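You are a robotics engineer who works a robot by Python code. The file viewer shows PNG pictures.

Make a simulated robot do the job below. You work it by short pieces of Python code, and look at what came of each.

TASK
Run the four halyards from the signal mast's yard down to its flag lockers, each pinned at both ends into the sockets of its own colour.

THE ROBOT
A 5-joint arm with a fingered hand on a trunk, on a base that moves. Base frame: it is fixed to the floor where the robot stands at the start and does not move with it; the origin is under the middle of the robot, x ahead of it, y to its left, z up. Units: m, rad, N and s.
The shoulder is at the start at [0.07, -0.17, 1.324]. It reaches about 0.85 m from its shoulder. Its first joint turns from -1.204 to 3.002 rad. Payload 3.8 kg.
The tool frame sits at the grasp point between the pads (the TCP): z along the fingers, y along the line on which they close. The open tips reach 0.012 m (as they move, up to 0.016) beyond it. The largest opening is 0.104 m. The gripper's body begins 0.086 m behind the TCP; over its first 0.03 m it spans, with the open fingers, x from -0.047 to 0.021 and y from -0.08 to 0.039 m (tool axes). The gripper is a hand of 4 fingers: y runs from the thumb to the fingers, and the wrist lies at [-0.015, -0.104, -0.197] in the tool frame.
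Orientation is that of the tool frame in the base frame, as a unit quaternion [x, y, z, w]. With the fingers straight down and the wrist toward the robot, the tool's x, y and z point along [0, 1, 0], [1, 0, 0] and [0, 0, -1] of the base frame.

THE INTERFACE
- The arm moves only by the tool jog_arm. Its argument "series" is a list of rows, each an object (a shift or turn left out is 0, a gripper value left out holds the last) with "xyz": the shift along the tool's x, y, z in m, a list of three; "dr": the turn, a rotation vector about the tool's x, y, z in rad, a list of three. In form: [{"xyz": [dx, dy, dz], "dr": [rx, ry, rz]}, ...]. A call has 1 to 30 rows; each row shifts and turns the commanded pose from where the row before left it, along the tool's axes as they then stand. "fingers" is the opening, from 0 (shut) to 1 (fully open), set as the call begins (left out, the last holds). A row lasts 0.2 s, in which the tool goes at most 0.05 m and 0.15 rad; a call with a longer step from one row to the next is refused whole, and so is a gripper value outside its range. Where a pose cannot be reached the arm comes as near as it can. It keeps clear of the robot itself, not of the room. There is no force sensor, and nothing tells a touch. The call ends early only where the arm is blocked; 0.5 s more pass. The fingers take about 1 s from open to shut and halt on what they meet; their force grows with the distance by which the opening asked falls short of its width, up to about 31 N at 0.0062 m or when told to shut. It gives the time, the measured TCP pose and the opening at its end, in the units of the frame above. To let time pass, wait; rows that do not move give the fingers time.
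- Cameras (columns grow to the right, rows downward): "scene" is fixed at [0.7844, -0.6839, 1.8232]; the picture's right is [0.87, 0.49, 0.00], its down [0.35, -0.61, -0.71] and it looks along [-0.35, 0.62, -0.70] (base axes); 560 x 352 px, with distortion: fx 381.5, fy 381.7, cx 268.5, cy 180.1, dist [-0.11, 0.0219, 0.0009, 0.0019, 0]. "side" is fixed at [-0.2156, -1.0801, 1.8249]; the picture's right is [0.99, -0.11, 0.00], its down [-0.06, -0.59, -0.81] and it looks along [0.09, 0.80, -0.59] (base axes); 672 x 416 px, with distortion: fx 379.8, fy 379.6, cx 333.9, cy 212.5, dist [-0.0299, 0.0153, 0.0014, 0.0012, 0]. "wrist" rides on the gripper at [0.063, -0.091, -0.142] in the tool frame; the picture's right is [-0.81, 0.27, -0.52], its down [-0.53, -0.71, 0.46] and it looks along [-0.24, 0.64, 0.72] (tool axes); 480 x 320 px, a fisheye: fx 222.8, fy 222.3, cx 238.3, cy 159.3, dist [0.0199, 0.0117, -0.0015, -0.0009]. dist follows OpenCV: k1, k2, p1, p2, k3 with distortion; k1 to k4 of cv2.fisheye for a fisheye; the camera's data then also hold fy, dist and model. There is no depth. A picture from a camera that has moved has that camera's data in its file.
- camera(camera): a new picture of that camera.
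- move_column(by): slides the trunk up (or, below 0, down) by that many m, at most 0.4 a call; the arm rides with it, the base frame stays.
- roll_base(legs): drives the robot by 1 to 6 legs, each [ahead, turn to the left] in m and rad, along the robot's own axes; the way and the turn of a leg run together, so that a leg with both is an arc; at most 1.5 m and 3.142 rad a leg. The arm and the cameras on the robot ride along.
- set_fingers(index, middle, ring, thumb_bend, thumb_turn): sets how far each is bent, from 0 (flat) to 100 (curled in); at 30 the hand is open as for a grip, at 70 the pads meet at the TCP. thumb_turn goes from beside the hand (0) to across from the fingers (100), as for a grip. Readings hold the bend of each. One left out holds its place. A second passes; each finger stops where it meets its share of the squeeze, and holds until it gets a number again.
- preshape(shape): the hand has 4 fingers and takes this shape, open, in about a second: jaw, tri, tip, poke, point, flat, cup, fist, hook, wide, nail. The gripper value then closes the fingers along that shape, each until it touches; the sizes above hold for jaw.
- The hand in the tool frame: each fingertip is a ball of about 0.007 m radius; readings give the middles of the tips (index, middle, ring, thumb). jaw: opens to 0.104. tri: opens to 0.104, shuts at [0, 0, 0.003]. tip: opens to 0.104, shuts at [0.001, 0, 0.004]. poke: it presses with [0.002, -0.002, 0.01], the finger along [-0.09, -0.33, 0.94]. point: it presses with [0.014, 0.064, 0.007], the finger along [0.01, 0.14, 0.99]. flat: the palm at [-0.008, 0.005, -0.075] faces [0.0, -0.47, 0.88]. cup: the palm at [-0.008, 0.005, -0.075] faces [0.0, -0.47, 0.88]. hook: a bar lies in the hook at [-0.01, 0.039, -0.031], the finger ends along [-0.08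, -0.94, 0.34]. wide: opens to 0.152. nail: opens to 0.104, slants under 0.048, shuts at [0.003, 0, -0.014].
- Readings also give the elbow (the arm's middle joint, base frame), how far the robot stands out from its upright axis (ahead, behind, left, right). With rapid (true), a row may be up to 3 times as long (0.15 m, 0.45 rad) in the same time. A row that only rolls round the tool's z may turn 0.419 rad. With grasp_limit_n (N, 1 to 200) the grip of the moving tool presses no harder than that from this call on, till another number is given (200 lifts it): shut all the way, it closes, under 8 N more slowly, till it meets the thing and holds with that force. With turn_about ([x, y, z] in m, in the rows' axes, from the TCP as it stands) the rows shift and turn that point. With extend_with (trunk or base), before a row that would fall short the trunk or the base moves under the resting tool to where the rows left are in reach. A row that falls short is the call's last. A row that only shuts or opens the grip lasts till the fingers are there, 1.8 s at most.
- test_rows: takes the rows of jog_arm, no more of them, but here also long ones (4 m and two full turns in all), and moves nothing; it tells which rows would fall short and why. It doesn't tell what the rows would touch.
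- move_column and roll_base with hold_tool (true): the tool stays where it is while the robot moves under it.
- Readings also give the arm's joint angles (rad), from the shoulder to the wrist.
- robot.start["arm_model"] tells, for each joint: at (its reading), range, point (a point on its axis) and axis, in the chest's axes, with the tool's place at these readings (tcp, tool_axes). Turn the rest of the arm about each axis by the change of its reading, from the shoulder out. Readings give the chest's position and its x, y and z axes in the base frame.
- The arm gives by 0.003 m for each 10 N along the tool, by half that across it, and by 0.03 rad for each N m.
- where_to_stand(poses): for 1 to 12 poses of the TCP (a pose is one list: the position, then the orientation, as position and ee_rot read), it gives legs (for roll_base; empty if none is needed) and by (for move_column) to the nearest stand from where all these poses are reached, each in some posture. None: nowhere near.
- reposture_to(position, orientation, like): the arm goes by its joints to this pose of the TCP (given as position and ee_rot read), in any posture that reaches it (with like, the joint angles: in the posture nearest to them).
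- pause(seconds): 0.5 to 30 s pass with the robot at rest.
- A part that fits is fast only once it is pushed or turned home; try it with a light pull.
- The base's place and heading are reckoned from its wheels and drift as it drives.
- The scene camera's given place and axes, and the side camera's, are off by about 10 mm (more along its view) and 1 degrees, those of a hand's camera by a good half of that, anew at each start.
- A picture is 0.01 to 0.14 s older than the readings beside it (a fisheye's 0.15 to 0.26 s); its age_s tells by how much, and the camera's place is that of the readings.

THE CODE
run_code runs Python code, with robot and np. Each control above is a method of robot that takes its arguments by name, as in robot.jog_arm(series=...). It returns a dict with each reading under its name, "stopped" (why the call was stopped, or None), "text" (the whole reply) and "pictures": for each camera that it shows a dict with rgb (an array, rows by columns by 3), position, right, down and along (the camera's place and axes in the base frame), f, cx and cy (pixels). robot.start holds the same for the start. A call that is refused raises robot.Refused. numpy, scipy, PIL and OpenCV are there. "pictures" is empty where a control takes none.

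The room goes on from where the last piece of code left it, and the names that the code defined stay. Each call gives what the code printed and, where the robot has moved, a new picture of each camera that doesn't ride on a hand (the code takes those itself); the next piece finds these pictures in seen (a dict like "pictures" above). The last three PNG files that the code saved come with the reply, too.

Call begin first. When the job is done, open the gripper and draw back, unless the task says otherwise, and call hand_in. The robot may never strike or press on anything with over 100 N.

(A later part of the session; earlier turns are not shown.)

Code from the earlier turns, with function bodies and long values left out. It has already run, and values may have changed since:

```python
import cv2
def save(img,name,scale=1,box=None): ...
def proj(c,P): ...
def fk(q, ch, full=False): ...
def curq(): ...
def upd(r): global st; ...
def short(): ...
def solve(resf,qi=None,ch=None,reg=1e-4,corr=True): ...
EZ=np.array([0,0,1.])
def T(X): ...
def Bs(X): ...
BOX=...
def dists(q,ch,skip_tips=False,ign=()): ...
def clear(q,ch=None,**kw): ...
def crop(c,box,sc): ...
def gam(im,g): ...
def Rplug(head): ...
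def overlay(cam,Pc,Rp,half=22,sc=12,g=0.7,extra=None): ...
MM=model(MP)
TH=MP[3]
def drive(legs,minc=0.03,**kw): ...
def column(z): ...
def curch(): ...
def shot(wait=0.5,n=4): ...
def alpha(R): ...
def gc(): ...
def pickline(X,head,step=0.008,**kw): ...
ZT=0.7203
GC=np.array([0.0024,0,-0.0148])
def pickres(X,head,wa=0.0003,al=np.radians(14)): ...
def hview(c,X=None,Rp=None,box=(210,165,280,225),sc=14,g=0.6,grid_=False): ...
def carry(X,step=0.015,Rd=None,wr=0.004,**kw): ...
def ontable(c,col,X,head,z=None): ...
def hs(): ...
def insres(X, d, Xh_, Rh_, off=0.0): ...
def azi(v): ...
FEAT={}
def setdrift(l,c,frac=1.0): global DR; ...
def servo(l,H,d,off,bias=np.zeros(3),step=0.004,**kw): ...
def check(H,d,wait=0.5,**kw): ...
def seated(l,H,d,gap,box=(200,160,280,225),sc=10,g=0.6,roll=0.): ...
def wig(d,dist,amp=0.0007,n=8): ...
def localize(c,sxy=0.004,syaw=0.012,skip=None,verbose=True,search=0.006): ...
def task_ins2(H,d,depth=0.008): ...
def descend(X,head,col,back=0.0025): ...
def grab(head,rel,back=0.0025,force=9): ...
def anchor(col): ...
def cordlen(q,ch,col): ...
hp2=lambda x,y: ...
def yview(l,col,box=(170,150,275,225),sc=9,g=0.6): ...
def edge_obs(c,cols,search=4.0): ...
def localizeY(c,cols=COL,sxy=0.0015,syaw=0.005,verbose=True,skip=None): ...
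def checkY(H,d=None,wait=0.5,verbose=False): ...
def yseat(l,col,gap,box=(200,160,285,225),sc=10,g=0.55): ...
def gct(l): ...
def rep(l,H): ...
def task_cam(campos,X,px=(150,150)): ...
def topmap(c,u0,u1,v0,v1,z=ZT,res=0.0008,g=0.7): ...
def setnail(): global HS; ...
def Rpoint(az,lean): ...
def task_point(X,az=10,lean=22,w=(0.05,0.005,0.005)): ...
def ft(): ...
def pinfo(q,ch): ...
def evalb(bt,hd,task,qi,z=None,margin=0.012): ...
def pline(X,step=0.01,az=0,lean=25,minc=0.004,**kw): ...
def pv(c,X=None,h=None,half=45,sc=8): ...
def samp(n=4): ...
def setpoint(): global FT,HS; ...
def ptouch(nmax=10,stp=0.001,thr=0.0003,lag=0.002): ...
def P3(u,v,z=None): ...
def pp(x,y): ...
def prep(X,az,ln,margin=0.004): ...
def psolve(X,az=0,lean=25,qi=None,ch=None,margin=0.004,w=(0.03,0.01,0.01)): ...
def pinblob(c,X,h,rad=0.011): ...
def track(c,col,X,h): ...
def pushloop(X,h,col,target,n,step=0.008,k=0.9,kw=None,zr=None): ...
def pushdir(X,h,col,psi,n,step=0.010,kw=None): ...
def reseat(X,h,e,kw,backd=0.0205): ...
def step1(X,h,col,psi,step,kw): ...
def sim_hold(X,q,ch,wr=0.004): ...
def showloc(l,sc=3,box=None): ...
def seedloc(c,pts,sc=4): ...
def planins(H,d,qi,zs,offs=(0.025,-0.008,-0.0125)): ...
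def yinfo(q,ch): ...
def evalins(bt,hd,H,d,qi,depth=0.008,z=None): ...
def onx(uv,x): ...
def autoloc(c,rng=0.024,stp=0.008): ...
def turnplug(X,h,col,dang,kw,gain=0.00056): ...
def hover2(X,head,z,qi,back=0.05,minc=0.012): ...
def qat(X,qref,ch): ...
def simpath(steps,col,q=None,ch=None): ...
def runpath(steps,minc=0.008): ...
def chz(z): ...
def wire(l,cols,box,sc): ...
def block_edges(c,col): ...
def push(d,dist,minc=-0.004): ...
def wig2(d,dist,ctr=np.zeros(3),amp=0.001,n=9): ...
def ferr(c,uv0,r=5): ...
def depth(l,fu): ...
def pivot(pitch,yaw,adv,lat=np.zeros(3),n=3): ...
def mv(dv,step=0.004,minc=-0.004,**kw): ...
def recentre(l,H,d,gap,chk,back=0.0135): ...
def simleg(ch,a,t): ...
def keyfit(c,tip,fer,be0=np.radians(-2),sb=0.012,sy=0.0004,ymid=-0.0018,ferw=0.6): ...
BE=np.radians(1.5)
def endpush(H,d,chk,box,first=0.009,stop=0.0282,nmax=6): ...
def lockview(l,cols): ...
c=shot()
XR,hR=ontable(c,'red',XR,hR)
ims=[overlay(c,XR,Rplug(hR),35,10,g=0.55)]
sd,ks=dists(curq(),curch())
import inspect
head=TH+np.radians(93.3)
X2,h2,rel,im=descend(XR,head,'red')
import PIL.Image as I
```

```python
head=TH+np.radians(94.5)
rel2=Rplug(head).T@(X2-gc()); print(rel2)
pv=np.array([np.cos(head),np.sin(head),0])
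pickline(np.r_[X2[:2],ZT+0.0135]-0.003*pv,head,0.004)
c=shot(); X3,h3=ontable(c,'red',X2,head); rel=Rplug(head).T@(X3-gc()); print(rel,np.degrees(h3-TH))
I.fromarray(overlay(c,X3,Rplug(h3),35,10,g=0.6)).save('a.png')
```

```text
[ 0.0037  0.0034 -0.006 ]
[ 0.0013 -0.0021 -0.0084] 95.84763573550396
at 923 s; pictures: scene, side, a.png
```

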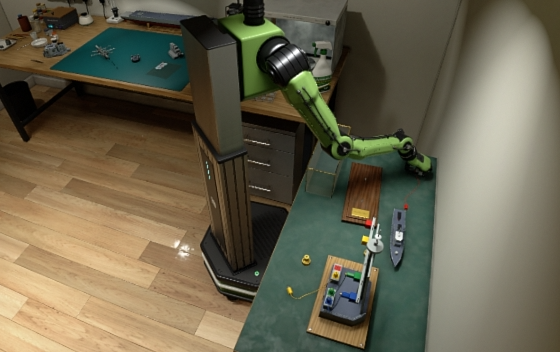

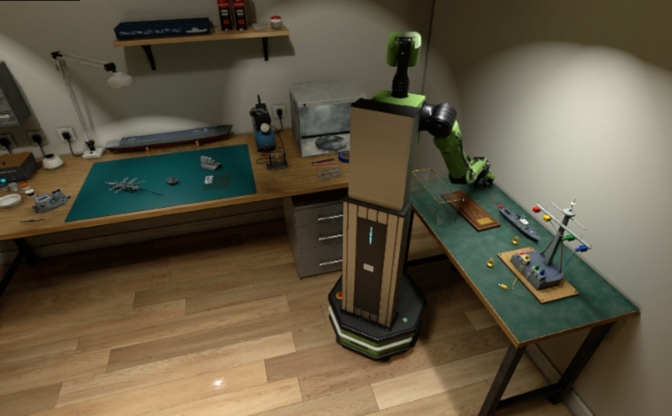

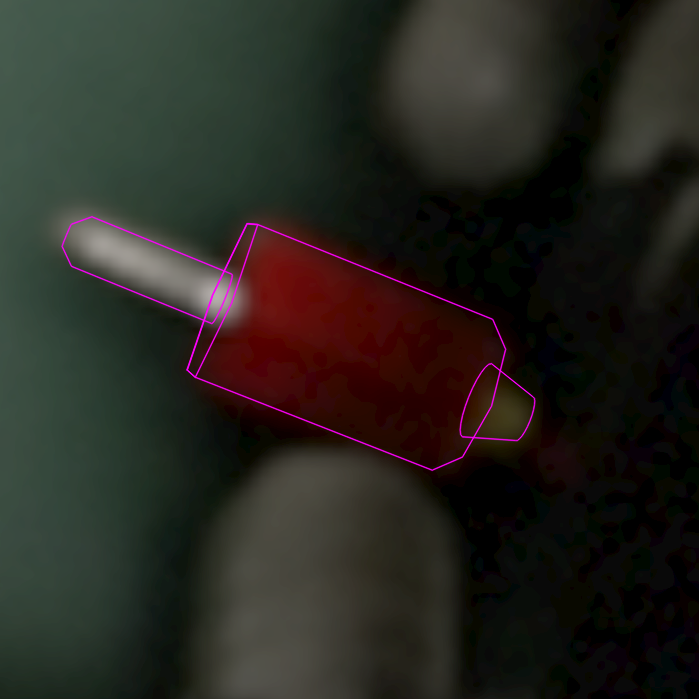

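```python
head=TH+np.radians(95.2)
rel[1]=-0.0014
c0,ca,cb=grab(head,rel,back=0.0028)
I.fromarray(np.hstack([hview(x) for x in (c0,ca,cb)])).resize((1800,450)).save('a.png') if False else None
ims=[hview(x) for x in (c0,ca,cb)]
print([i.shape for i in ims])
I.fromarray(np.hstack([cv2.resize(i,None,fx=0.6,fy=0.6) for i in ims])).save('a.png')
```

```text
0 0.7312 0.7312 0.0 | 1 0.728 0.7303 0.0002 | 2 0.7275 0.7296 0.0005 | 3 0.728 0.7281 -0.0 | 4 0.7276 0.7267 -0.0004 | 5 0.7279 0.7278 0.0017 | 
[0.7622 0.6145 0.7279] [0.7624 0.6152 0.7267]
w 0.012 [0.0038, 0.0109, -0.0131] [0.0032, -0.0135, -0.0149]
w 0.0079 [0.0039, 0.0096, -0.0145] [0.0033, -0.0132, -0.0162]
w 0.0075 [0.0033, 0.0103, -0.0137] [0.0033, -0.0132, -0.0162]
[(840, 980, 3), (840, 980, 3), (840, 980, 3)]
at 931 s; pictures: scene, side, a.png
```

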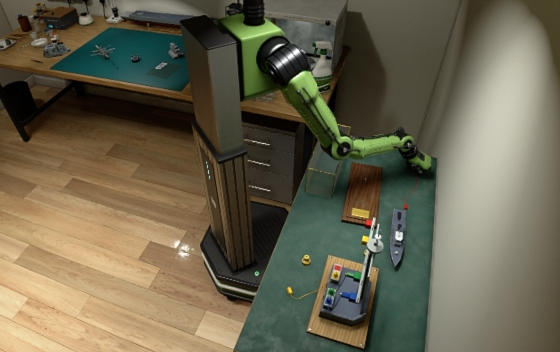

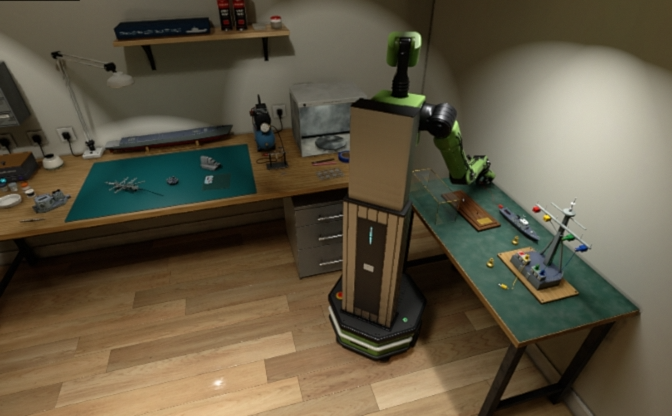

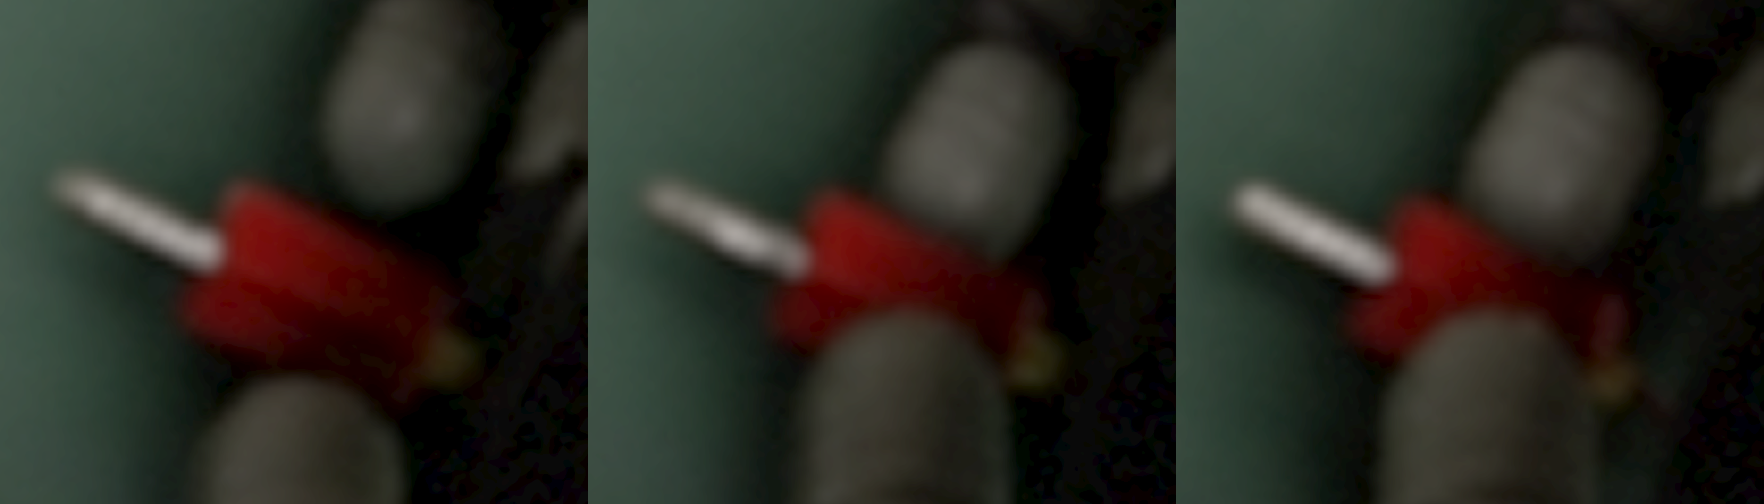

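```python
carry(Bs([0.84,0.455,0.86]),step=0.012); hs(); short()
print(curch(),T(gc()))
c=shot(); I.fromarray(cv2.resize(gam(c['rgb'],0.7),None,fx=2,fy=2)).save('a.png')
```

```text
w 0.0075 [0.0033, 0.0103, -0.0137] [0.0033, -0.0132, -0.0162]
t 933.9 p [0.755  0.5863 0.844 ] q [ 0.279  0.389  1.59  -1.258  0.876] ch [0.1484 0.2802 1.2662 1.0164] w 0.0075 stop None
[0.1484 0.2802 1.2662 1.0164] [0.8407 0.453  0.859 ]
at 934 s; pictures: scene, side, a.png
```

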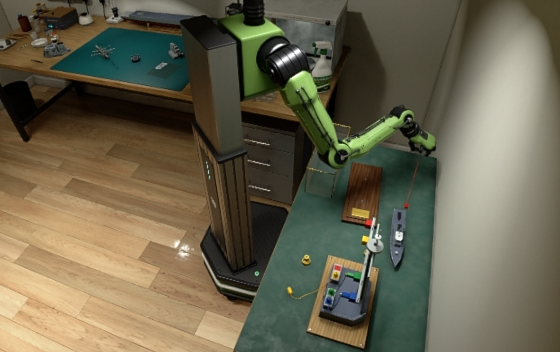

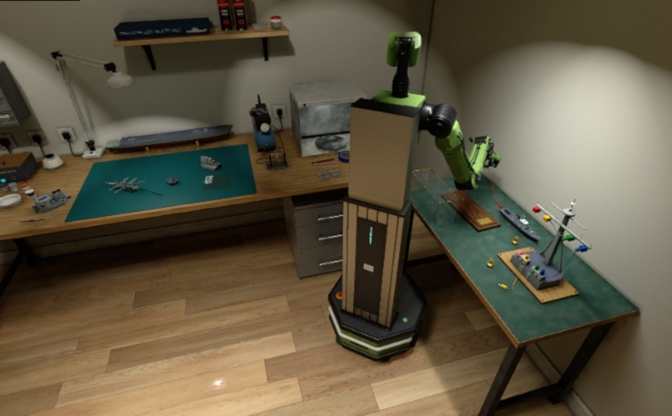

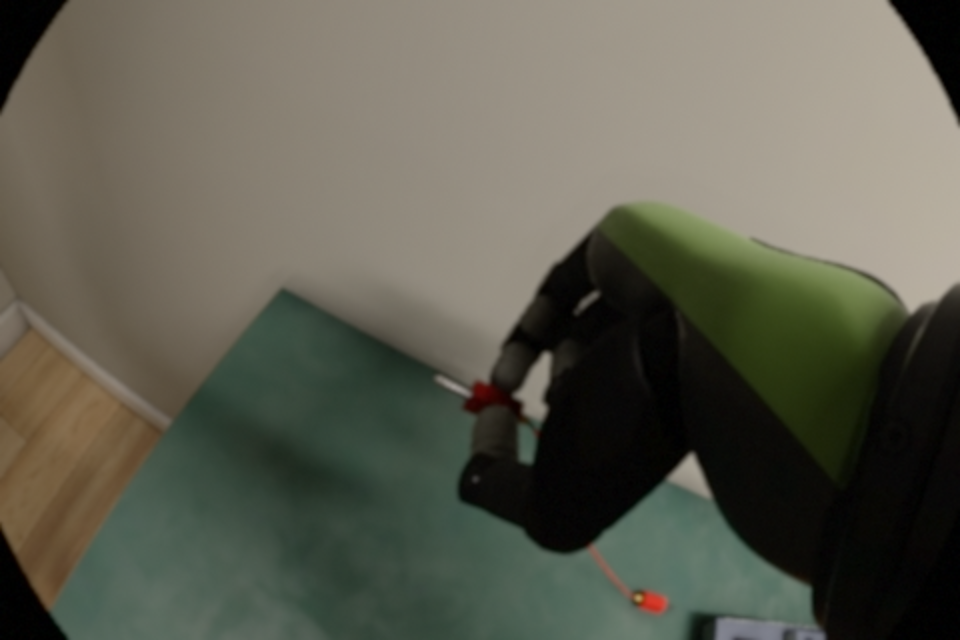

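```python
column(1.36); column(1.465); hs(); short()
print(T(gc()))
q=curq(); ch=curch().copy()
q1=sim_hold(Bs([0.80,0.33,1.055]),q,ch)
for legs in [[[-0.30,0],[0,-0.384]],[[-0.25,0],[0,-0.4]]]:
    c2=ch.copy()
    for a,t in legs:
        c2=simleg(c2,a,t); p,R=fk(q1,c2); print(' base',T(np.r_[c2[:2],0]),np.degrees(c2[3]-TH).round(1),'gc',T(p+R@GC))
```

```text
w 0.007 [0.0034, 0.0097, -0.0129] [0.0037, -0.0125, -0.0148]
t 937.9 p [0.7549 0.5883 1.0469] q [ 0.281  0.389  1.593 -1.264  0.874] ch [0.1473 0.2797 1.4664 1.0164] w 0.007 stop None
[0.841  0.4549 1.0619]
[0.8   0.33  1.055] q [-0.06  0.61  1.91 -1.39  1.1 ] err 0.0 alpha 3.0 lean -5.0 az -3.0 (np.float64(0.0921), 3, 'wall')
 base [-0.0064  0.026   0.    ] 48.7 gc [0.6021 0.1046 1.055 ]
 base [-0.0064  0.026   0.    ] 26.7 gc [ 0.5872 -0.1291  1.055 ]
 base [0.0266 0.0636 0.    ] 48.7 gc [0.6351 0.1421 1.055 ]
 base [0.0266 0.0636 0.    ] 25.8 gc [ 0.6176 -0.101   1.055 ]
at 938 s; pictures: scene, side
```

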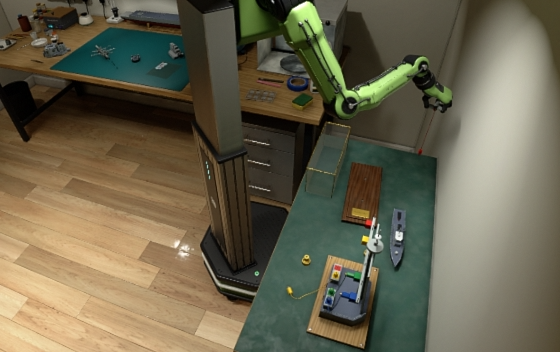

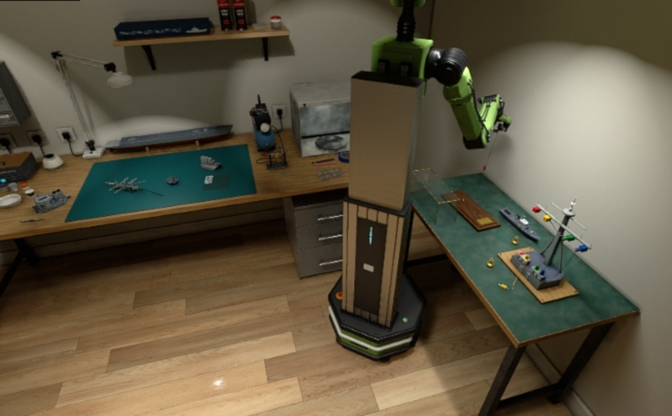

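```python
q=curq(); ch=curch().copy()
for X in ([0.70,0.42,1.06],[0.70,0.42,1.10],[0.72,0.42,1.13]):
    q1=sim_hold(Bs(X),q,ch)
    c2=ch.copy()
    for a,t in [[-0.05,0],[0,np.radians(-28)],[-0.089,0],[-0.089,0],[0,np.radians(-12)],[0,np.radians(-11.7)]]:
        c2=simleg(c2,a,t); p,R=fk(q1,c2); print('   base',T(np.r_[c2[:2],0]),np.degrees(c2[3]-TH).round(1),'gc',T(p+R@GC),clear(q1,c2))
for k,v in BOX.items(): print(k,v)
```

```text
[0.7  0.42 1.06] q [-0.05  0.33  2.08 -1.47  0.95] err 0.0 alpha 12.0 lean 2.0 az 5.0 (np.float64(0.1894), 3, 'wall')
   base [0.1586 0.2139 0.    ] 48.7 gc [0.667  0.3824 1.06  ] (np.float64(0.212), 4, 'glass')
   base [0.1586 0.2139 0.    ] 20.7 gc [0.6866 0.124  1.06  ] (np.float64(0.1449), 7, 'yard')
   base [0.0753 0.1824 0.    ] 20.7 gc [0.6034 0.0925 1.06  ] (np.float64(0.1471), 7, 'yard')
   base [-0.0079  0.1509  0.    ] 20.7 gc [0.5201 0.061  1.06  ] (np.float64(0.185), 3, 'yard')
   base [-0.0079  0.1509  0.    ] 8.7 gc [ 0.4899 -0.0468  1.06  ] (np.float64(0.187), 3, 'yard')
   base [-0.0079  0.1509  0.    ] -3.0 gc [ 0.4395 -0.1436  1.06  ] (np.float64(0.2231), 3, 'p_ygreen')
[0.7  0.42 1.1 ] q [ 0.01  0.35  2.17 -1.62  0.94] err 0.0 alpha 12.0 lean 1.0 az 4.0 (np.float64(0.1897), 3, 'wall')
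   base [0.1586 0.2139 0.    ] 48.7 gc [0.667  0.3824 1.1   ] (np.float64(0.2227), 3, 'wall')
   base [0.1586 0.2139 0.    ] 20.7 gc [0.6866 0.124  1.1   ] (np.float64(0.167), 7, 'yard')
   base [0.0753 0.1824 0.    ] 20.7 gc [0.6034 0.0925 1.1   ] (np.float64(0.1692), 7, 'yard')
   base [-0.0079  0.1509  0.    ] 20.7 gc [0.5201 0.061  1.1   ] (np.float64(0.204), 2, 'yard')
   base [-0.0079  0.1509  0.    ] 8.7 gc [ 0.4899 -0.0468  1.1   ] (np.float64(0.205), 2, 'yard')
   base [-0.0079  0.1509  0.    ] -3.0 gc [ 0.4395 -0.1436  1.1   ] (np.float64(0.2377), 3, 'plat')
[0.72 0.42 1.13] q [ 0.1   0.38  2.18 -1.71  0.93] err 0.0 alpha 10.0 lean -0.0 az 3.0 (np.float64(0.1702), 3, 'wall')
   base [0.1586 0.2139 0.    ] 48.7 gc [0.687  0.3824 1.13  ] (np.float64(0.2032), 3, 'wall')
   base [0.1586 0.2139 0.    ] 20.7 gc [0.7043 0.1146 1.13  ] (np.float64(0.1816), 7, 'yard')
   base [0.0753 0.1824 0.    ] 20.7 gc [0.621  0.0831 1.13  ] (np.float64(0.178), 7, 'yard')
   base [-0.0079  0.1509  0.    ] 20.7 gc [0.5378 0.0516 1.13  ] (np.float64(0.2041), 2, 'yard')
   base [-0.0079  0.1509  0.    ] 8.7 gc [ 0.5052 -0.0597  1.13  ] (np.float64(0.2072), 2, 'top')
   base [-0.0079  0.1509  0.    ] -3.0 gc [ 0.4519 -0.1593  1.13  ] (np.float64(0.2361), 3, 'ant2')
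table ([0.405, -0.45, 0.68], [0.93, 0.63, 0.7203])
wall (array([ 0.935, -2.   ,  0.   ]), array([1.5, 2. , 3. ]))
board ([0.597, -0.327, 0.72], [0.766, -0.05, 0.733])
deck ([0.62, -0.278, 0.72], [0.755, -0.098, 0.775])
lockers ([0.624, -0.264, 0.72], [0.651, -0.113, 0.7935])
mast (array([ 0.7 , -0.2 ,  0.72]), array([ 0.75 , -0.178,  1.02 ]))
legs ([0.72, -0.255, 0.72], [0.755, -0.125, 0.93])
yard ([0.699, -0.325, 0.965], [0.715, -0.053, 1.0])
top (array([ 0.71 , -0.27 ,  1.005]), array([ 0.725, -0.11 ,  1.025]))
ship (array([ 0.785, -0.035,  0.72 ]), array([0.842, 0.24 , 0.757]))
glass ([0.425, 0.2, 0.72], [0.555, 0.57, 0.855])
plinth ([0.58, 0.1, 0.72], [0.73, 0.47, 0.76])
brass1 ([0.516, -0.108, 0.72], [0.552, -0.072, 0.768])
brass2 ([0.7, -0.01, 0.72], [0.75, 0.04, 0.768])
p_lblue ([0.63, -0.256, 0.79], [0.645, -0.241, 0.82])
ybred ([0.685, np.float64(-0.07794316233359944), 0.951], [0.71, np.float64(-0.05994316233359944), 0.9695])
ybyellow ([0.685, np.float64(-0.1377735762972754), 0.951], [0.71, np.float64(-0.1197735762972754), 0.9695])
ybgreen ([0.685, np.float64(-0.25751393781097753), 0.951], [0.71, np.float64(-0.23951393781097755), 0.9695])
ybblue ([0.685, np.float64(-0.31734435177465353), 0.951], [0.71, np.float64(-0.2993443517746535), 0.9695])
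p_yblue ([0.655, -0.316, 0.953], [0.686, -0.301, 0.968])
shipS (array([0.793, 0.04 , 0.72 ]), array([0.835, 0.155, 0.783]))
shipM (array([0.798, 0.07 , 0.72 ]), array([0.833, 0.11 , 0.8  ]))
p_lgreen (array([ 0.63 , -0.226,  0.79 ]), array([ 0.645, -0.211,  0.82 ]))
plat (array([ 0.695, -0.21 ,  1.02 ]), array([ 0.739, -0.167,  1.032]))
ant (array([ 0.709, -0.197,  1.03 ]), array([ 0.725, -0.181,  1.069]))
ant2 (array([ 0.715, -0.191,  1.03 ]), array([ 0.7185, -0.187 ,  1.094 ]))
p_ygreen (array([ 0.655, -0.256,  0.953]), array([ 0.686, -0.241,  0.968]))
desk (array([-1.5 ,  0.64,  0.68]), array([0.4 , 1.4 , 0.78]))
spray (array([0.2 , 0.78, 0.7 ]), array([0.42, 0.98, 1.05]))
p_lyellow (array([ 0.63 , -0.166,  0.79 ]), array([ 0.645, -0.151,  0.82 ]))
at 938 s; pictures: none, as the robot has not moved
```

```python
carry(Bs([0.70,0.42,1.11]),step=0.012); hs()
drive([[-0.05,0],[0,np.radians(-28)]]); hs()
print(T(np.r_[curch()[:2],0]),np.degrees(curch()[3]-TH),T(gc()))
```

```text
w 0.0062 [0.0028, 0.0079, -0.0134] [0.0037, -0.0125, -0.0148]
legs [[-0.05, 0.0], [0.0, -0.489]] (np.float64(0.1726), 7, 'yard') [0.1209 0.2372 1.4664 0.5277]
t 945.9 p [0.6552 0.2369 1.0947] q [-0.003  0.363  2.206 -1.607  0.962] ch [0.1214 0.2351 1.4677 0.5321] w 0.0062 stop None
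w 0.0062 [0.0028, 0.0079, -0.0134] [0.0037, -0.0125, -0.0148]
[0.1586 0.2118 0.    ] 20.97477289169184 [0.6849 0.1244 1.1097]
at 946 s; pictures: scene, side
```

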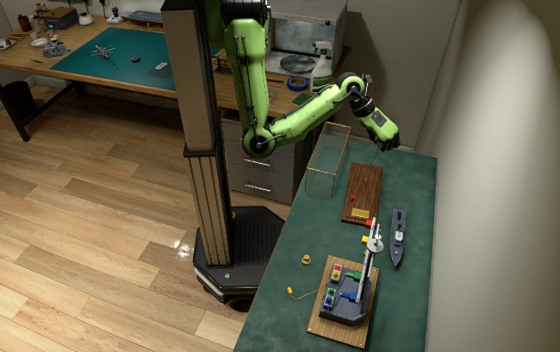

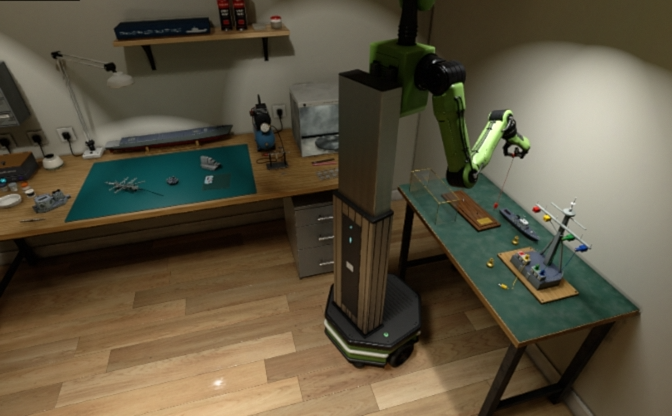

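```python
c=shot(1.0); hs()
I.fromarray(hview(c,box=(205,165,280,225))).save('a.png')
```

```text
w 0.0062 [0.0028, 0.0079, -0.0134] [0.0037, -0.0125, -0.0148]
at 949 s; pictures: scene, side, a.png
```

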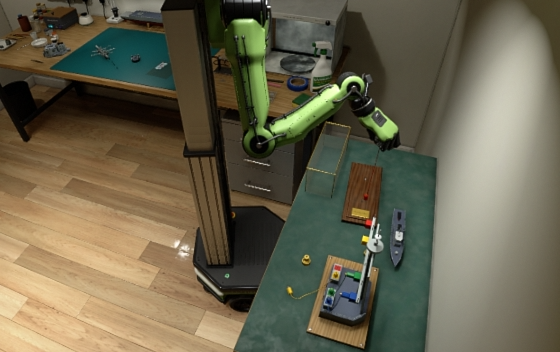

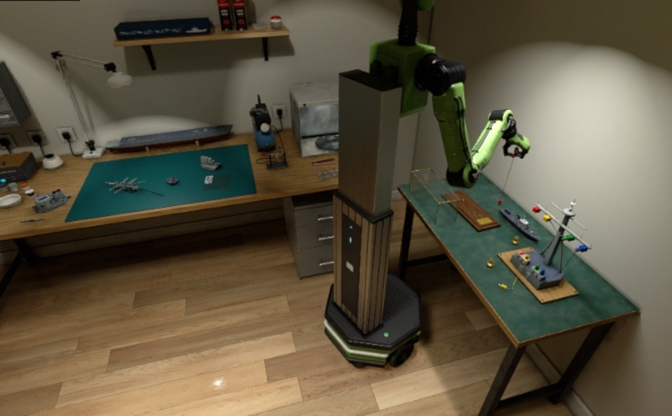

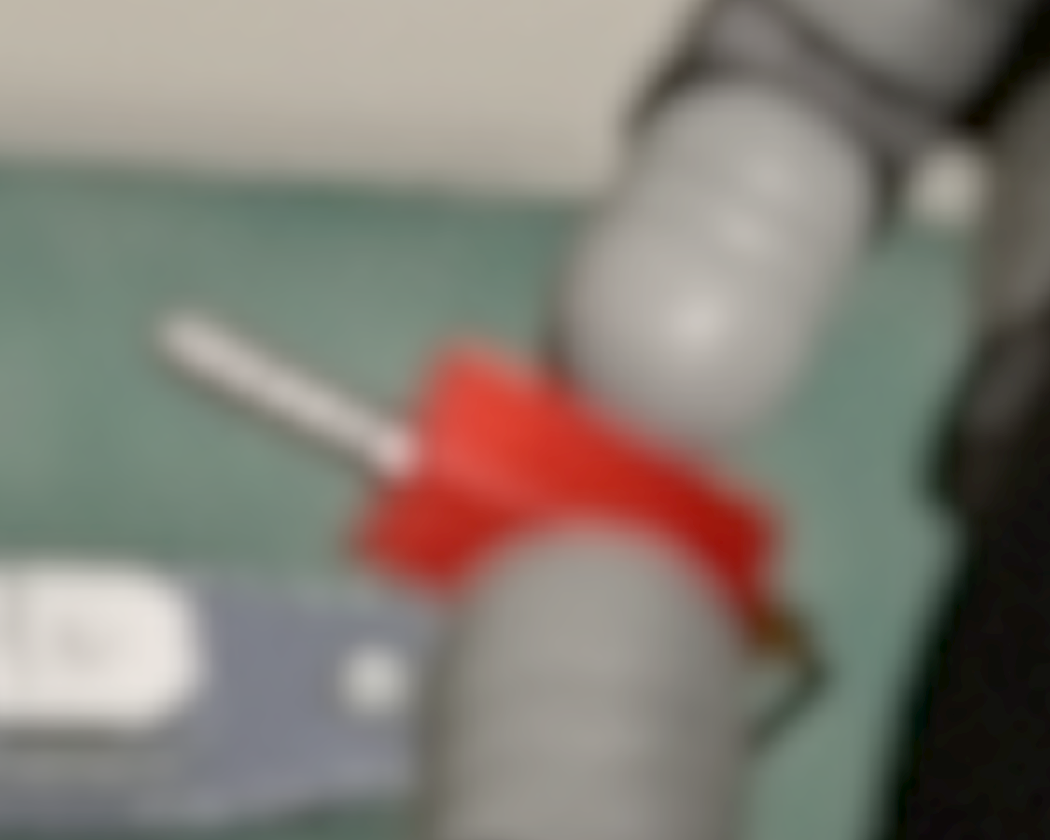

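```python
Xh,Rh=keyfit(c,hp2(170,333),hp2(772,632),be0=BE,ymid=-0.0017)
drive([[-0.177,0]]); 
print(T(np.r_[curch()[:2],0]),np.degrees(curch()[3]-TH),T(gc()))
q=curq(); ch=curch().copy()
c2=simleg(ch,0,np.radians(-3)-(ch[3]-TH))
H=MM['L','red']; d=-EZ
for z in (1.22,1.24,1.26):
    c2[2]=z
    for off in (0.025,-0.008,-0.0125):
        qq,res=solve(insres(H,d,Xh,Rh,off),qi=[0.22,0.09,1.3,-0.1,-1.4],ch=c2); p,R=fk(qq,c2); sd,ks=dists(qq,c2)
        print(z,off,qq.round(2),np.abs(res).max().round(4),'yaz',azi(R[:,1]).round(0),[(i,ks[sd[i].argmin()],round(sd[i].min(),3)) for i in range(len(sd)) if sd[i].min()<0.015])
```

```text
centre [ 0.0044 -0.0017 -0.0087] al,be [9.7926 1.5127] L 0.0006 tip [ 0.027  -0.0011 -0.0048] res [ 0.   0.  -0.1 -0.1  0.   0.   0.3]
legs [[-0.177, 0.0]] (np.float64(0.1702), 7, 'yard') [-0.031   0.1455  1.4677  0.5325]
t 953.0 p [0.5035 0.1512 1.0933] q [-0.003  0.363  2.206 -1.607  0.962] ch [-0.0292  0.1482  1.4668  0.5344] w 0.0062 stop None
[-0.0043  0.151   0.    ] 21.106655209261646 [0.5212 0.065  1.1083]
1.22 0.025 [ 0.2   0.1   1.48 -0.27 -1.39] 0.0 yaz 48.0 []
1.22 -0.008 [ 0.21  0.09  1.36 -0.15 -1.39] 0.0 yaz 48.0 [(0, 'lockers', np.float64(0.013)), (1, 'p_lyellow', np.float64(0.011)), (2, 'lockers', np.float64(0.013)), (4, 'p_lyellow', np.float64(0.009)), (15, 'brass1', np.float64(0.011))]
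1.22 -0.0125 [ 0.21  0.09  1.34 -0.13 -1.4 ] 0.0 yaz 48.0 [(0, 'lockers', np.float64(0.008)), (1, 'lockers', np.float64(0.009)), (2, 'lockers', np.float64(0.009)), (4, 'p_lyellow', np.float64(0.009)), (15, 'brass1', np.float64(0.01))]
1.24 0.025 [ 0.21  0.1   1.41 -0.2  -1.39] 0.0 yaz 48.0 []
1.24 -0.008 [ 0.22  0.09  1.27 -0.08 -1.4 ] 0.0 yaz 48.0 [(0, 'lockers', np.float64(0.013)), (1, 'p_lyellow', np.float64(0.011)), (2, 'lockers', np.float64(0.013)), (4, 'p_lyellow', np.float64(0.009)), (15, 'brass1', np.float64(0.011))]
1.24 -0.0125 [ 0.22  0.09  1.25 -0.06 -1.4 ] 0.0 yaz 48.0 [(0, 'lockers', np.float64(0.008)), (1, 'lockers', np.float64(0.009)), (2, 'lockers', np.float64(0.009)), (4, 'p_lyellow', np.float64(0.009)), (15, 'brass1', np.float64(0.01))]
1.26 0.025 [ 0.21  0.09  1.33 -0.13 -1.4 ] 0.0 yaz 48.0 []
1.26 -0.008 [ 0.23  0.08  1.18  0.   -1.4 ] 0.0 yaz 48.0 [(0, 'lockers', np.float64(0.013)), (1, 'p_lyellow', np.float64(0.011)), (2, 'lockers', np.float64(0.013)), (4, 'p_lyellow', np.float64(0.009)), (15, 'brass1', np.float64(0.011))]
1.26 -0.0125 [ 0.24  0.08  1.16  0.02 -1.4 ] 0.0 yaz 48.0 [(0, 'lockers', np.float64(0.008)), (1, 'lockers', np.float64(0.009)), (2, 'lockers', np.float64(0.009)), (4, 'p_lyellow', np.float64(0.009)), (15, 'brass1', np.float64(0.01))]
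at 953 s; pictures: scene, side
```

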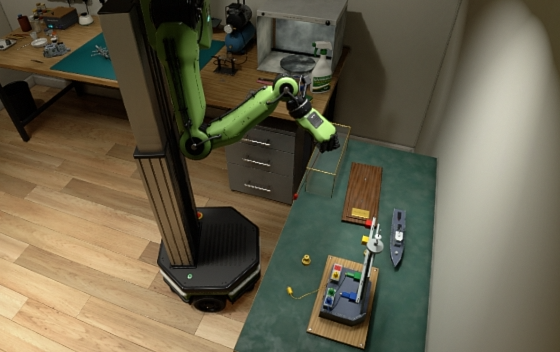

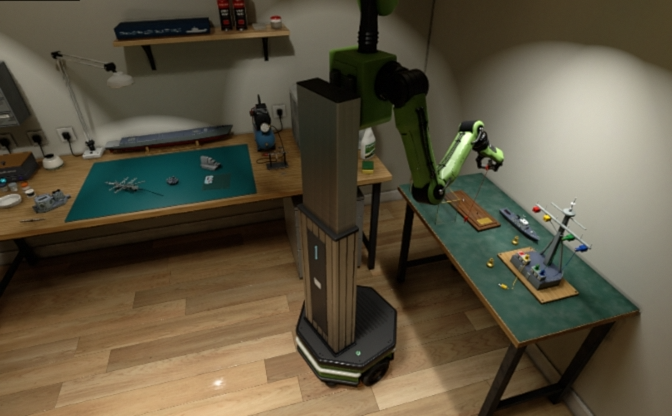

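```python
ch=curch().copy()
for a in (-0.04,0,0.04):
  for hd in (-12,-3,6):
    c2=simleg(ch,a,0); c2=simleg(c2,0,np.radians(hd)-(ch[3]-TH)); c2[2]=1.24
    off=-0.0125
    qq,res=solve(insres(H,d,Xh,Rh,off),qi=[0.22,0.09,1.3,-0.1,-1.4],ch=c2); p,R=fk(qq,c2); sd,ks=dists(qq,c2)
    print(a,hd,T(np.r_[c2[:2],0])[:2],qq.round(2),np.abs(res).max().round(4),'yaz',azi(R[:,1]).round(0),[(i,ks[sd[i].argmin()],float(round(sd[i].min(),3))) for i in range(len(sd)) if sd[i].min()<0.02 and i>3])
```

```text
-0.04 -12 [-0.0416  0.1366] [ 0.45 -0.12  0.9   0.06 -1.6 ] 0.0 yaz 45.0 [(4, 'p_lyellow', 0.01), (15, 'brass1', 0.008)]
-0.04 -3 [-0.0416  0.1366] [ 0.35  0.05  1.08 -0.01 -1.44] 0.0 yaz 48.0 [(4, 'p_lyellow', 0.009), (15, 'brass1', 0.01)]
-0.04 6 [-0.0416  0.1366] [ 0.22  0.25  1.2  -0.02 -1.24] 0.0 yaz 53.0 [(4, 'p_lyellow', 0.007), (15, 'brass1', 0.012)]
0 -12 [-0.0043  0.151 ] [ 0.32 -0.1   1.11 -0.02 -1.58] 0.0 yaz 43.0 [(4, 'p_lyellow', 0.011), (15, 'brass1', 0.007)]
0 -3 [-0.0043  0.151 ] [ 0.22  0.09  1.25 -0.06 -1.4 ] 0.0 yaz 48.0 [(4, 'p_lyellow', 0.009), (15, 'brass1', 0.01)]
0 6 [-0.0043  0.151 ] [ 0.1   0.31  1.35 -0.04 -1.18] 0.0 yaz 54.0 [(4, 'p_lyellow', 0.007), (15, 'brass1', 0.013)]
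0.04 -12 [0.033  0.1654] [ 0.2  -0.07  1.28 -0.07 -1.56] 0.0 yaz 42.0 [(4, 'p_lyellow', 0.011), (15, 'brass1', 0.006)]
0.04 -3 [0.033  0.1654] [ 0.11  0.13  1.4  -0.09 -1.35] 0.0 yaz 48.0 [(4, 'p_lyellow', 0.009), (15, 'brass1', 0.01)]
0.04 6 [0.033  0.1654] [-0.03  0.38  1.46 -0.03 -1.11] 0.0 yaz 56.0 [(4, 'p_lyellow', 0.006), (15, 'brass1', 0.014)]
at 953 s; pictures: none, as the robot has not moved
```

```python
drive([[0,float(np.radians(-2)-(curch()[3]-TH))]]); hs()
print(T(np.r_[curch()[:2],0]),np.degrees(curch()[3]-TH),T(gc()))
Rd=fk([0.11,0.2,1.6,-1.0,0.6],curch())[1]
sim_hold(Bs([0.49,-0.13,1.05]),np.array([0.11,0.2,1.6,-1.0,0.6]),curch())
carry(Bs([0.49,-0.13,1.06]),step=0.012,Rd=Rd); hs(); short()
c=shot(1.0); I.fromarray(showloc(c,4)).save('a.png')
print({k:proj(c,F[0])[0].round(0).tolist() for k,F in FEAT.items()})
```

```text
legs [[0.0, -0.403]] (np.float64(0.1975), 2, 'yard') [-0.0292  0.1482  1.4668  0.1312]
t 957.0 p [ 0.4613 -0.0607  1.0943] q [-0.002  0.363  2.204 -1.607  0.962] ch [-0.0318  0.146   1.4665  0.1308] w 0.0062 stop None
w 0.0062 [0.0028, 0.0079, -0.0134] [0.0037, -0.0125, -0.0148]
[-0.0072  0.1493  0.    ] -2.022128029144992 [ 0.4441 -0.1367  1.1093]
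[ 0.49 -0.13  1.05] q [ 0.03  0.28  1.93 -1.27  0.66] err 0.0 alpha 9.0 lean -4.0 az -32.0 (np.float64(0.1722), 3, 'plat')
w 0.0062 [0.0028, 0.0079, -0.0134] [0.0037, -0.0125, -0.0148]
t 959.7 p [ 0.5051 -0.0491  1.0462] q [ 0.026  0.288  1.962 -1.281  0.668] ch [-0.0334  0.146   1.4667  0.1316] w 0.0062 stop None
{('L', 'red'): [170.0, 194.0], ('Y', 'red'): [147.0, 111.0], ('L', 'yellow'): [185.0, 194.0], ('Y', 'yellow'): [186.0, 114.0], ('L', 'green'): [212.0, 194.0], ('Y', 'green'): [253.0, 122.0], ('L', 'blue'): [225.0, 193.0], ('Y', 'blue'): [279.0, 126.0], ('S', 0): [135.0, 222.0], ('S', 1): [246.0, 215.0], ('S', 2): [134.0, 162.0], ('S', 3): [231.0, 165.0], ('F', 0): [172.0, 203.0], ('F', 1): [182.0, 203.0], ('F', 2): [214.0, 202.0], ('F', 3): [222.0, 201.0]}
at 961 s; pictures: scene, side, a.png
```

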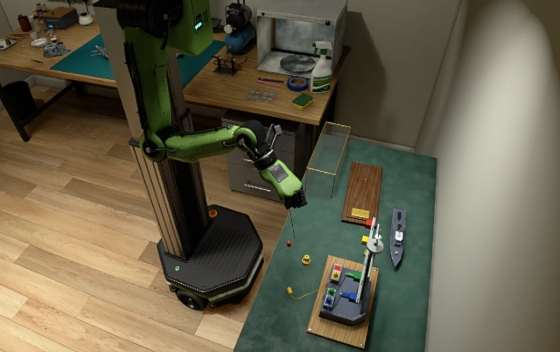

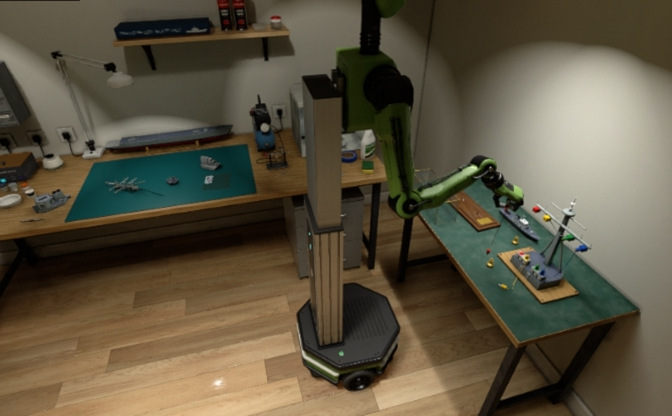

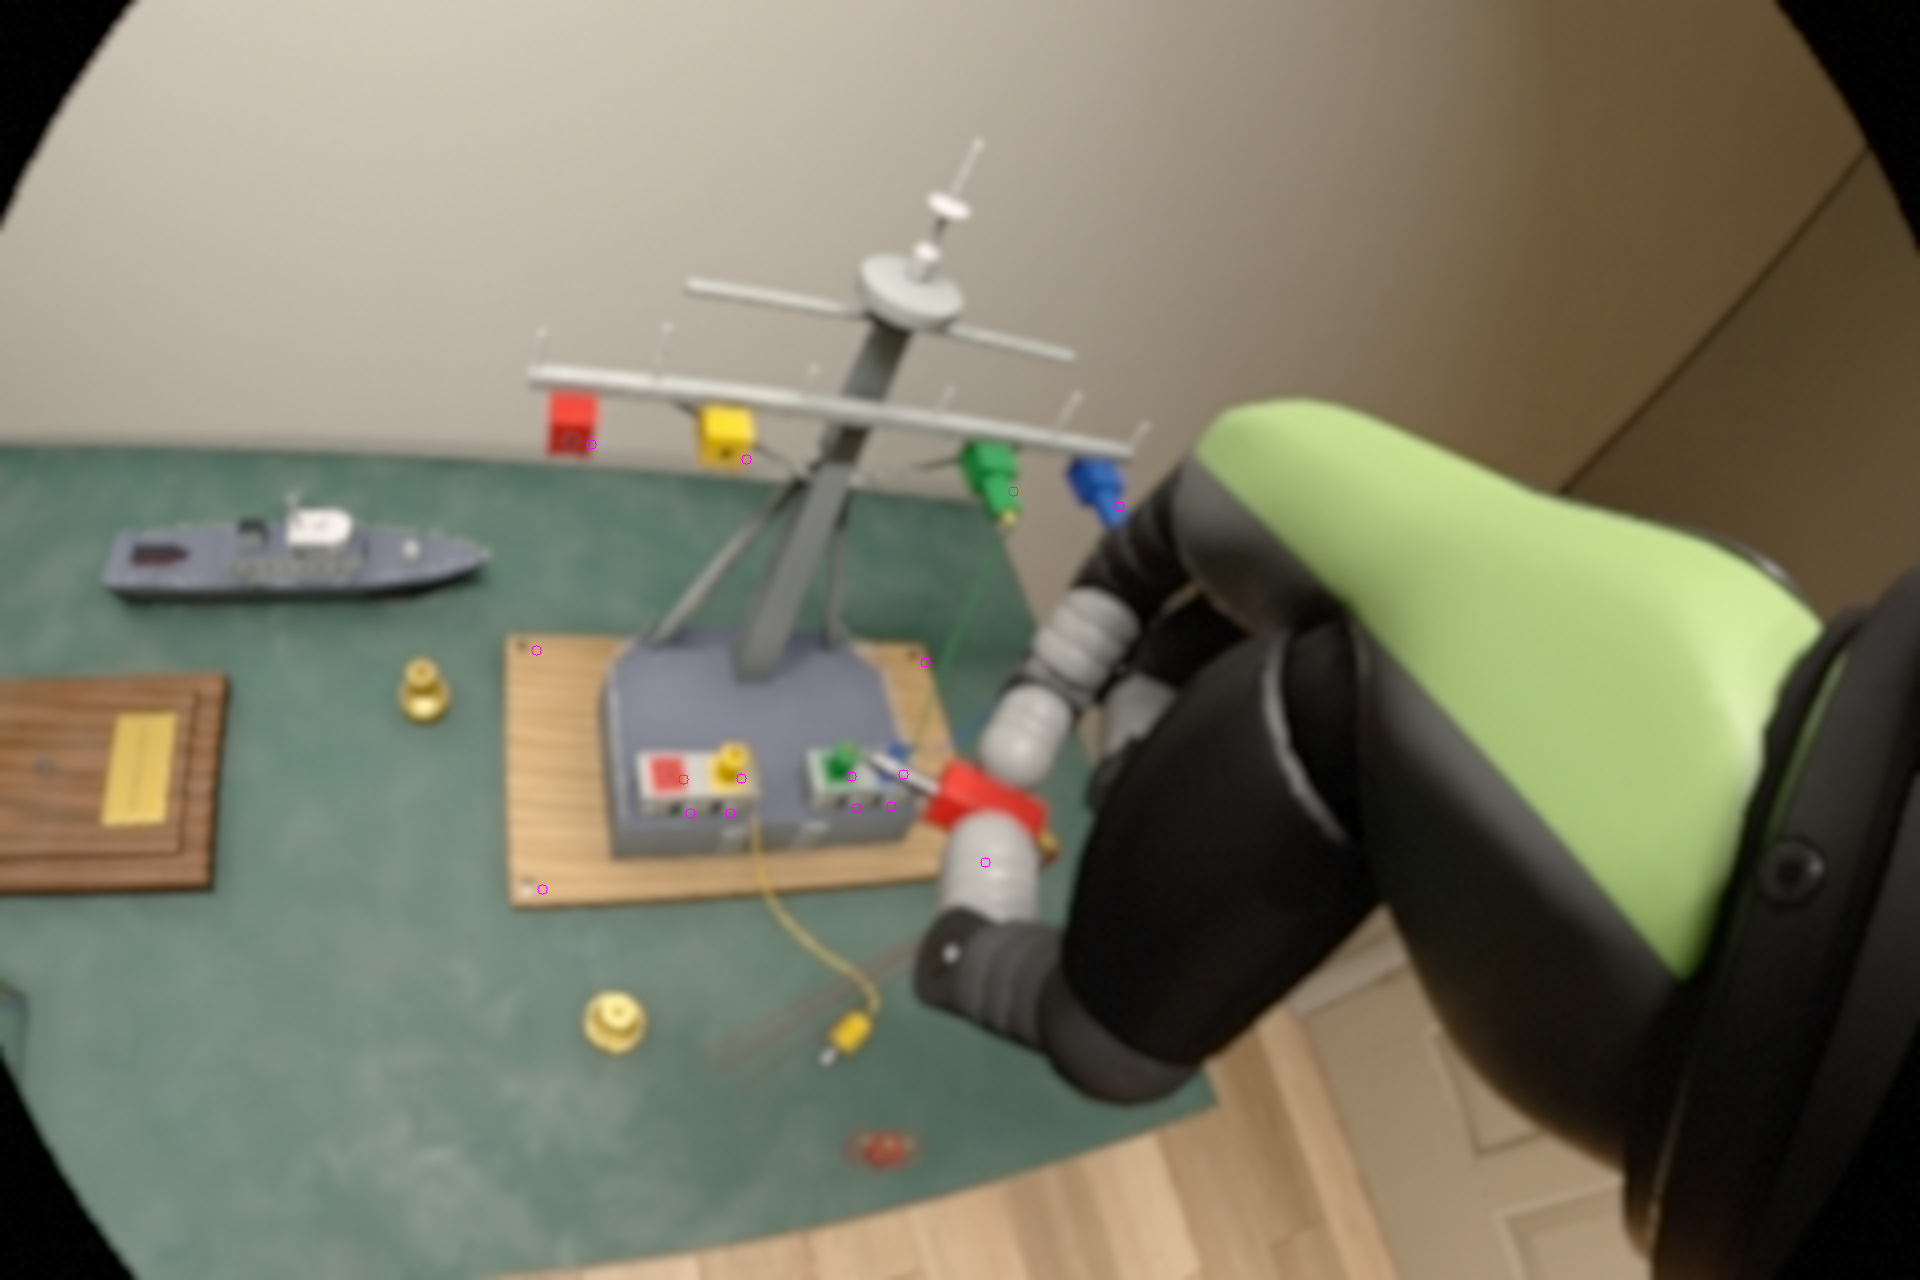

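```python
l=seedloc(c,{('Y','red'):(571,440),('Y','yellow'):(726,453),('S',2):(521,645),('S',3):(913,655),('S',0):(527,888),('L','red'):(668,774),('F',0):(675,808),('F',1):(716,808),('F',2):(841,802),('F',3):(877,800)},4)
setdrift(l,c)
c=shot(2.0); l=localize(c,0.002,0.005,verbose=True)
print(T(np.r_[curch()[:2],0]),np.degrees(curch()[3]-TH),T(gc()))
XY,hY=ontable(l,'yellow',Bs([0.512,-0.218,ZT+0.006]),TH+np.radians(126)); print(T(XY),np.degrees(hY-TH))
I.fromarray(showloc(l,3)).save('a.png')
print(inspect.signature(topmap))
```

```text
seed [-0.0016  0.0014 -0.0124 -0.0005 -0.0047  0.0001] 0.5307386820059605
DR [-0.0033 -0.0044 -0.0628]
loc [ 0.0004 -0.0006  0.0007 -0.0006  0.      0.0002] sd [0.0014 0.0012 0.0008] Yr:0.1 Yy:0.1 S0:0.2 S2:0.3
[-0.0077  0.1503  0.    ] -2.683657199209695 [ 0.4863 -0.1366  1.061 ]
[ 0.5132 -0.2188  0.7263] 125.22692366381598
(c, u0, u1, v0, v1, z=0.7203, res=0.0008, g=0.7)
at 965 s; pictures: scene, side, a.png
```

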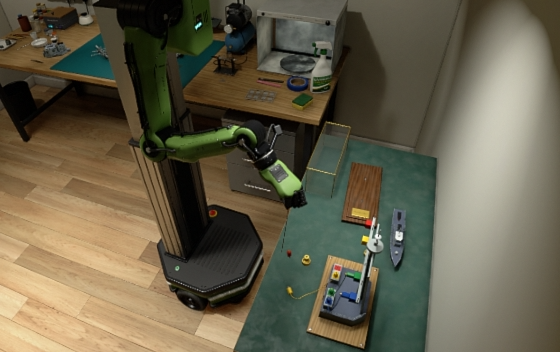

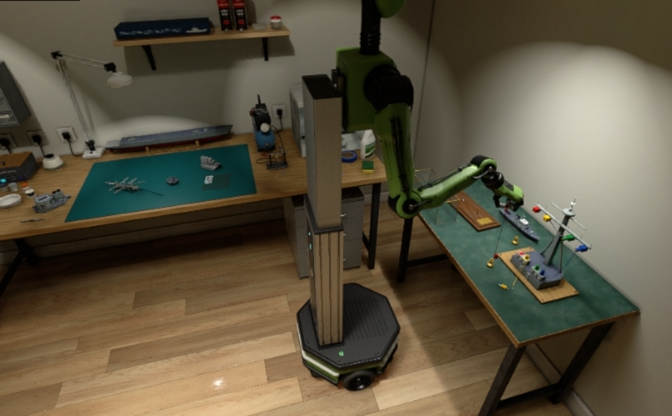

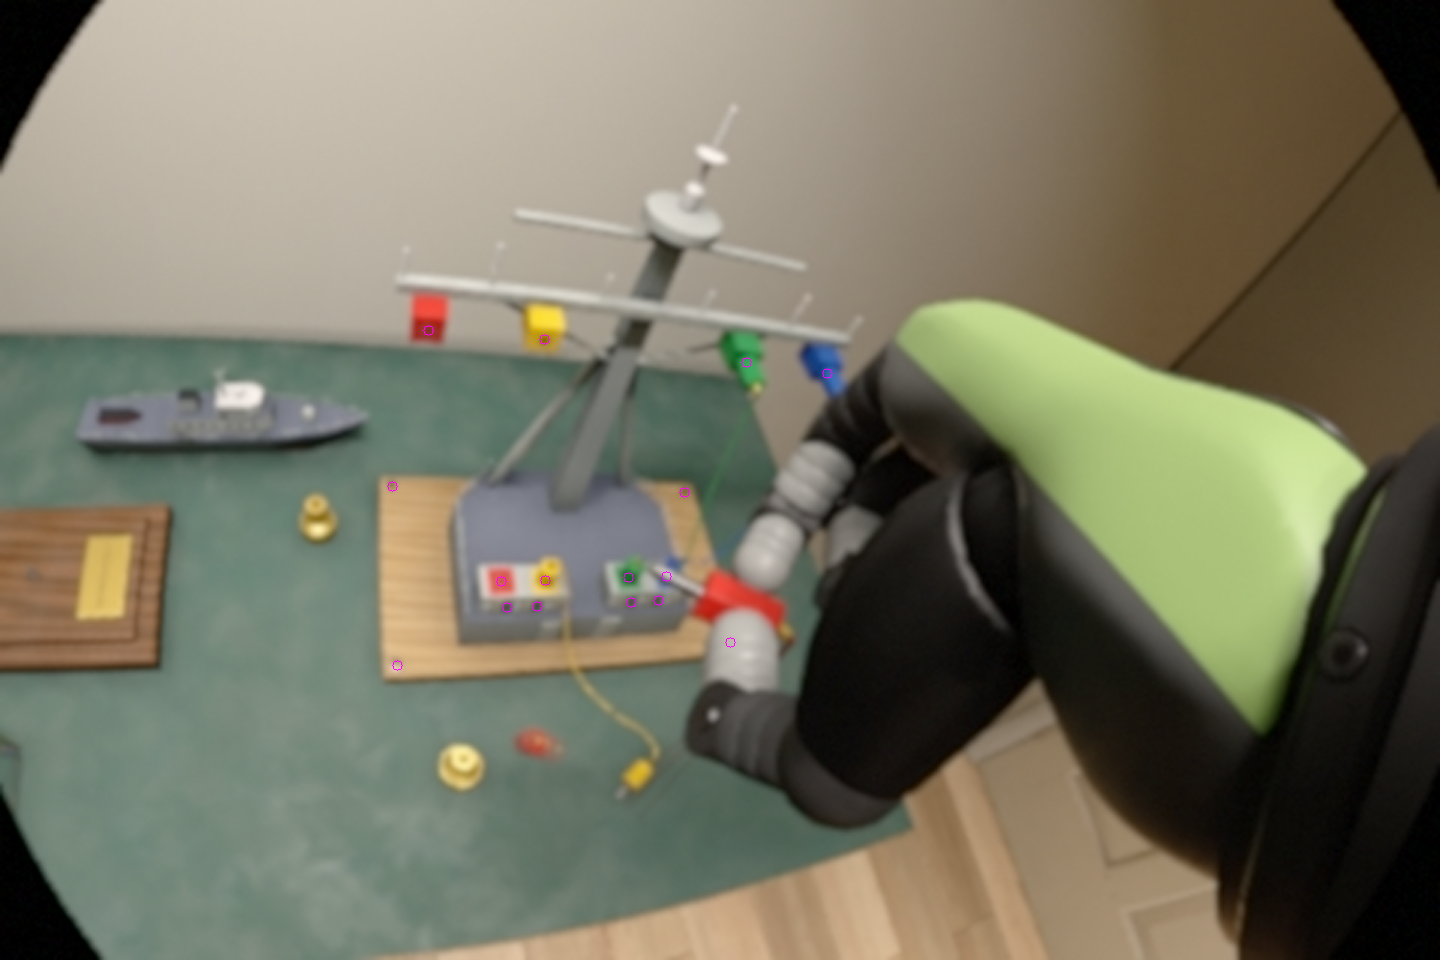

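```python
Rd=fk([0.11,0.2,1.6,-1.0,0.6],curch())[1]
carry(Bs([0.495,-0.127,1.035]),step=0.004,Rd=Rd)
upd(robot.pause(seconds=15))
ims=[]
for i in range(3):
    c=shot(0.5); ims.append(crop(c['rgb'],[150,200,260,310],4) if False else cv2.resize(gam(c['rgb'],0.7)[190:310,130:270],None,fx=4,fy=4,interpolation=cv2.INTER_CUBIC))
I.fromarray(np.hstack(ims)).save('a.png'); hs()
```

```text
w 0.0061 [0.0028, 0.0079, -0.0134] [0.0037, -0.0125, -0.0148]
at 986 s; pictures: scene, side, a.png
```

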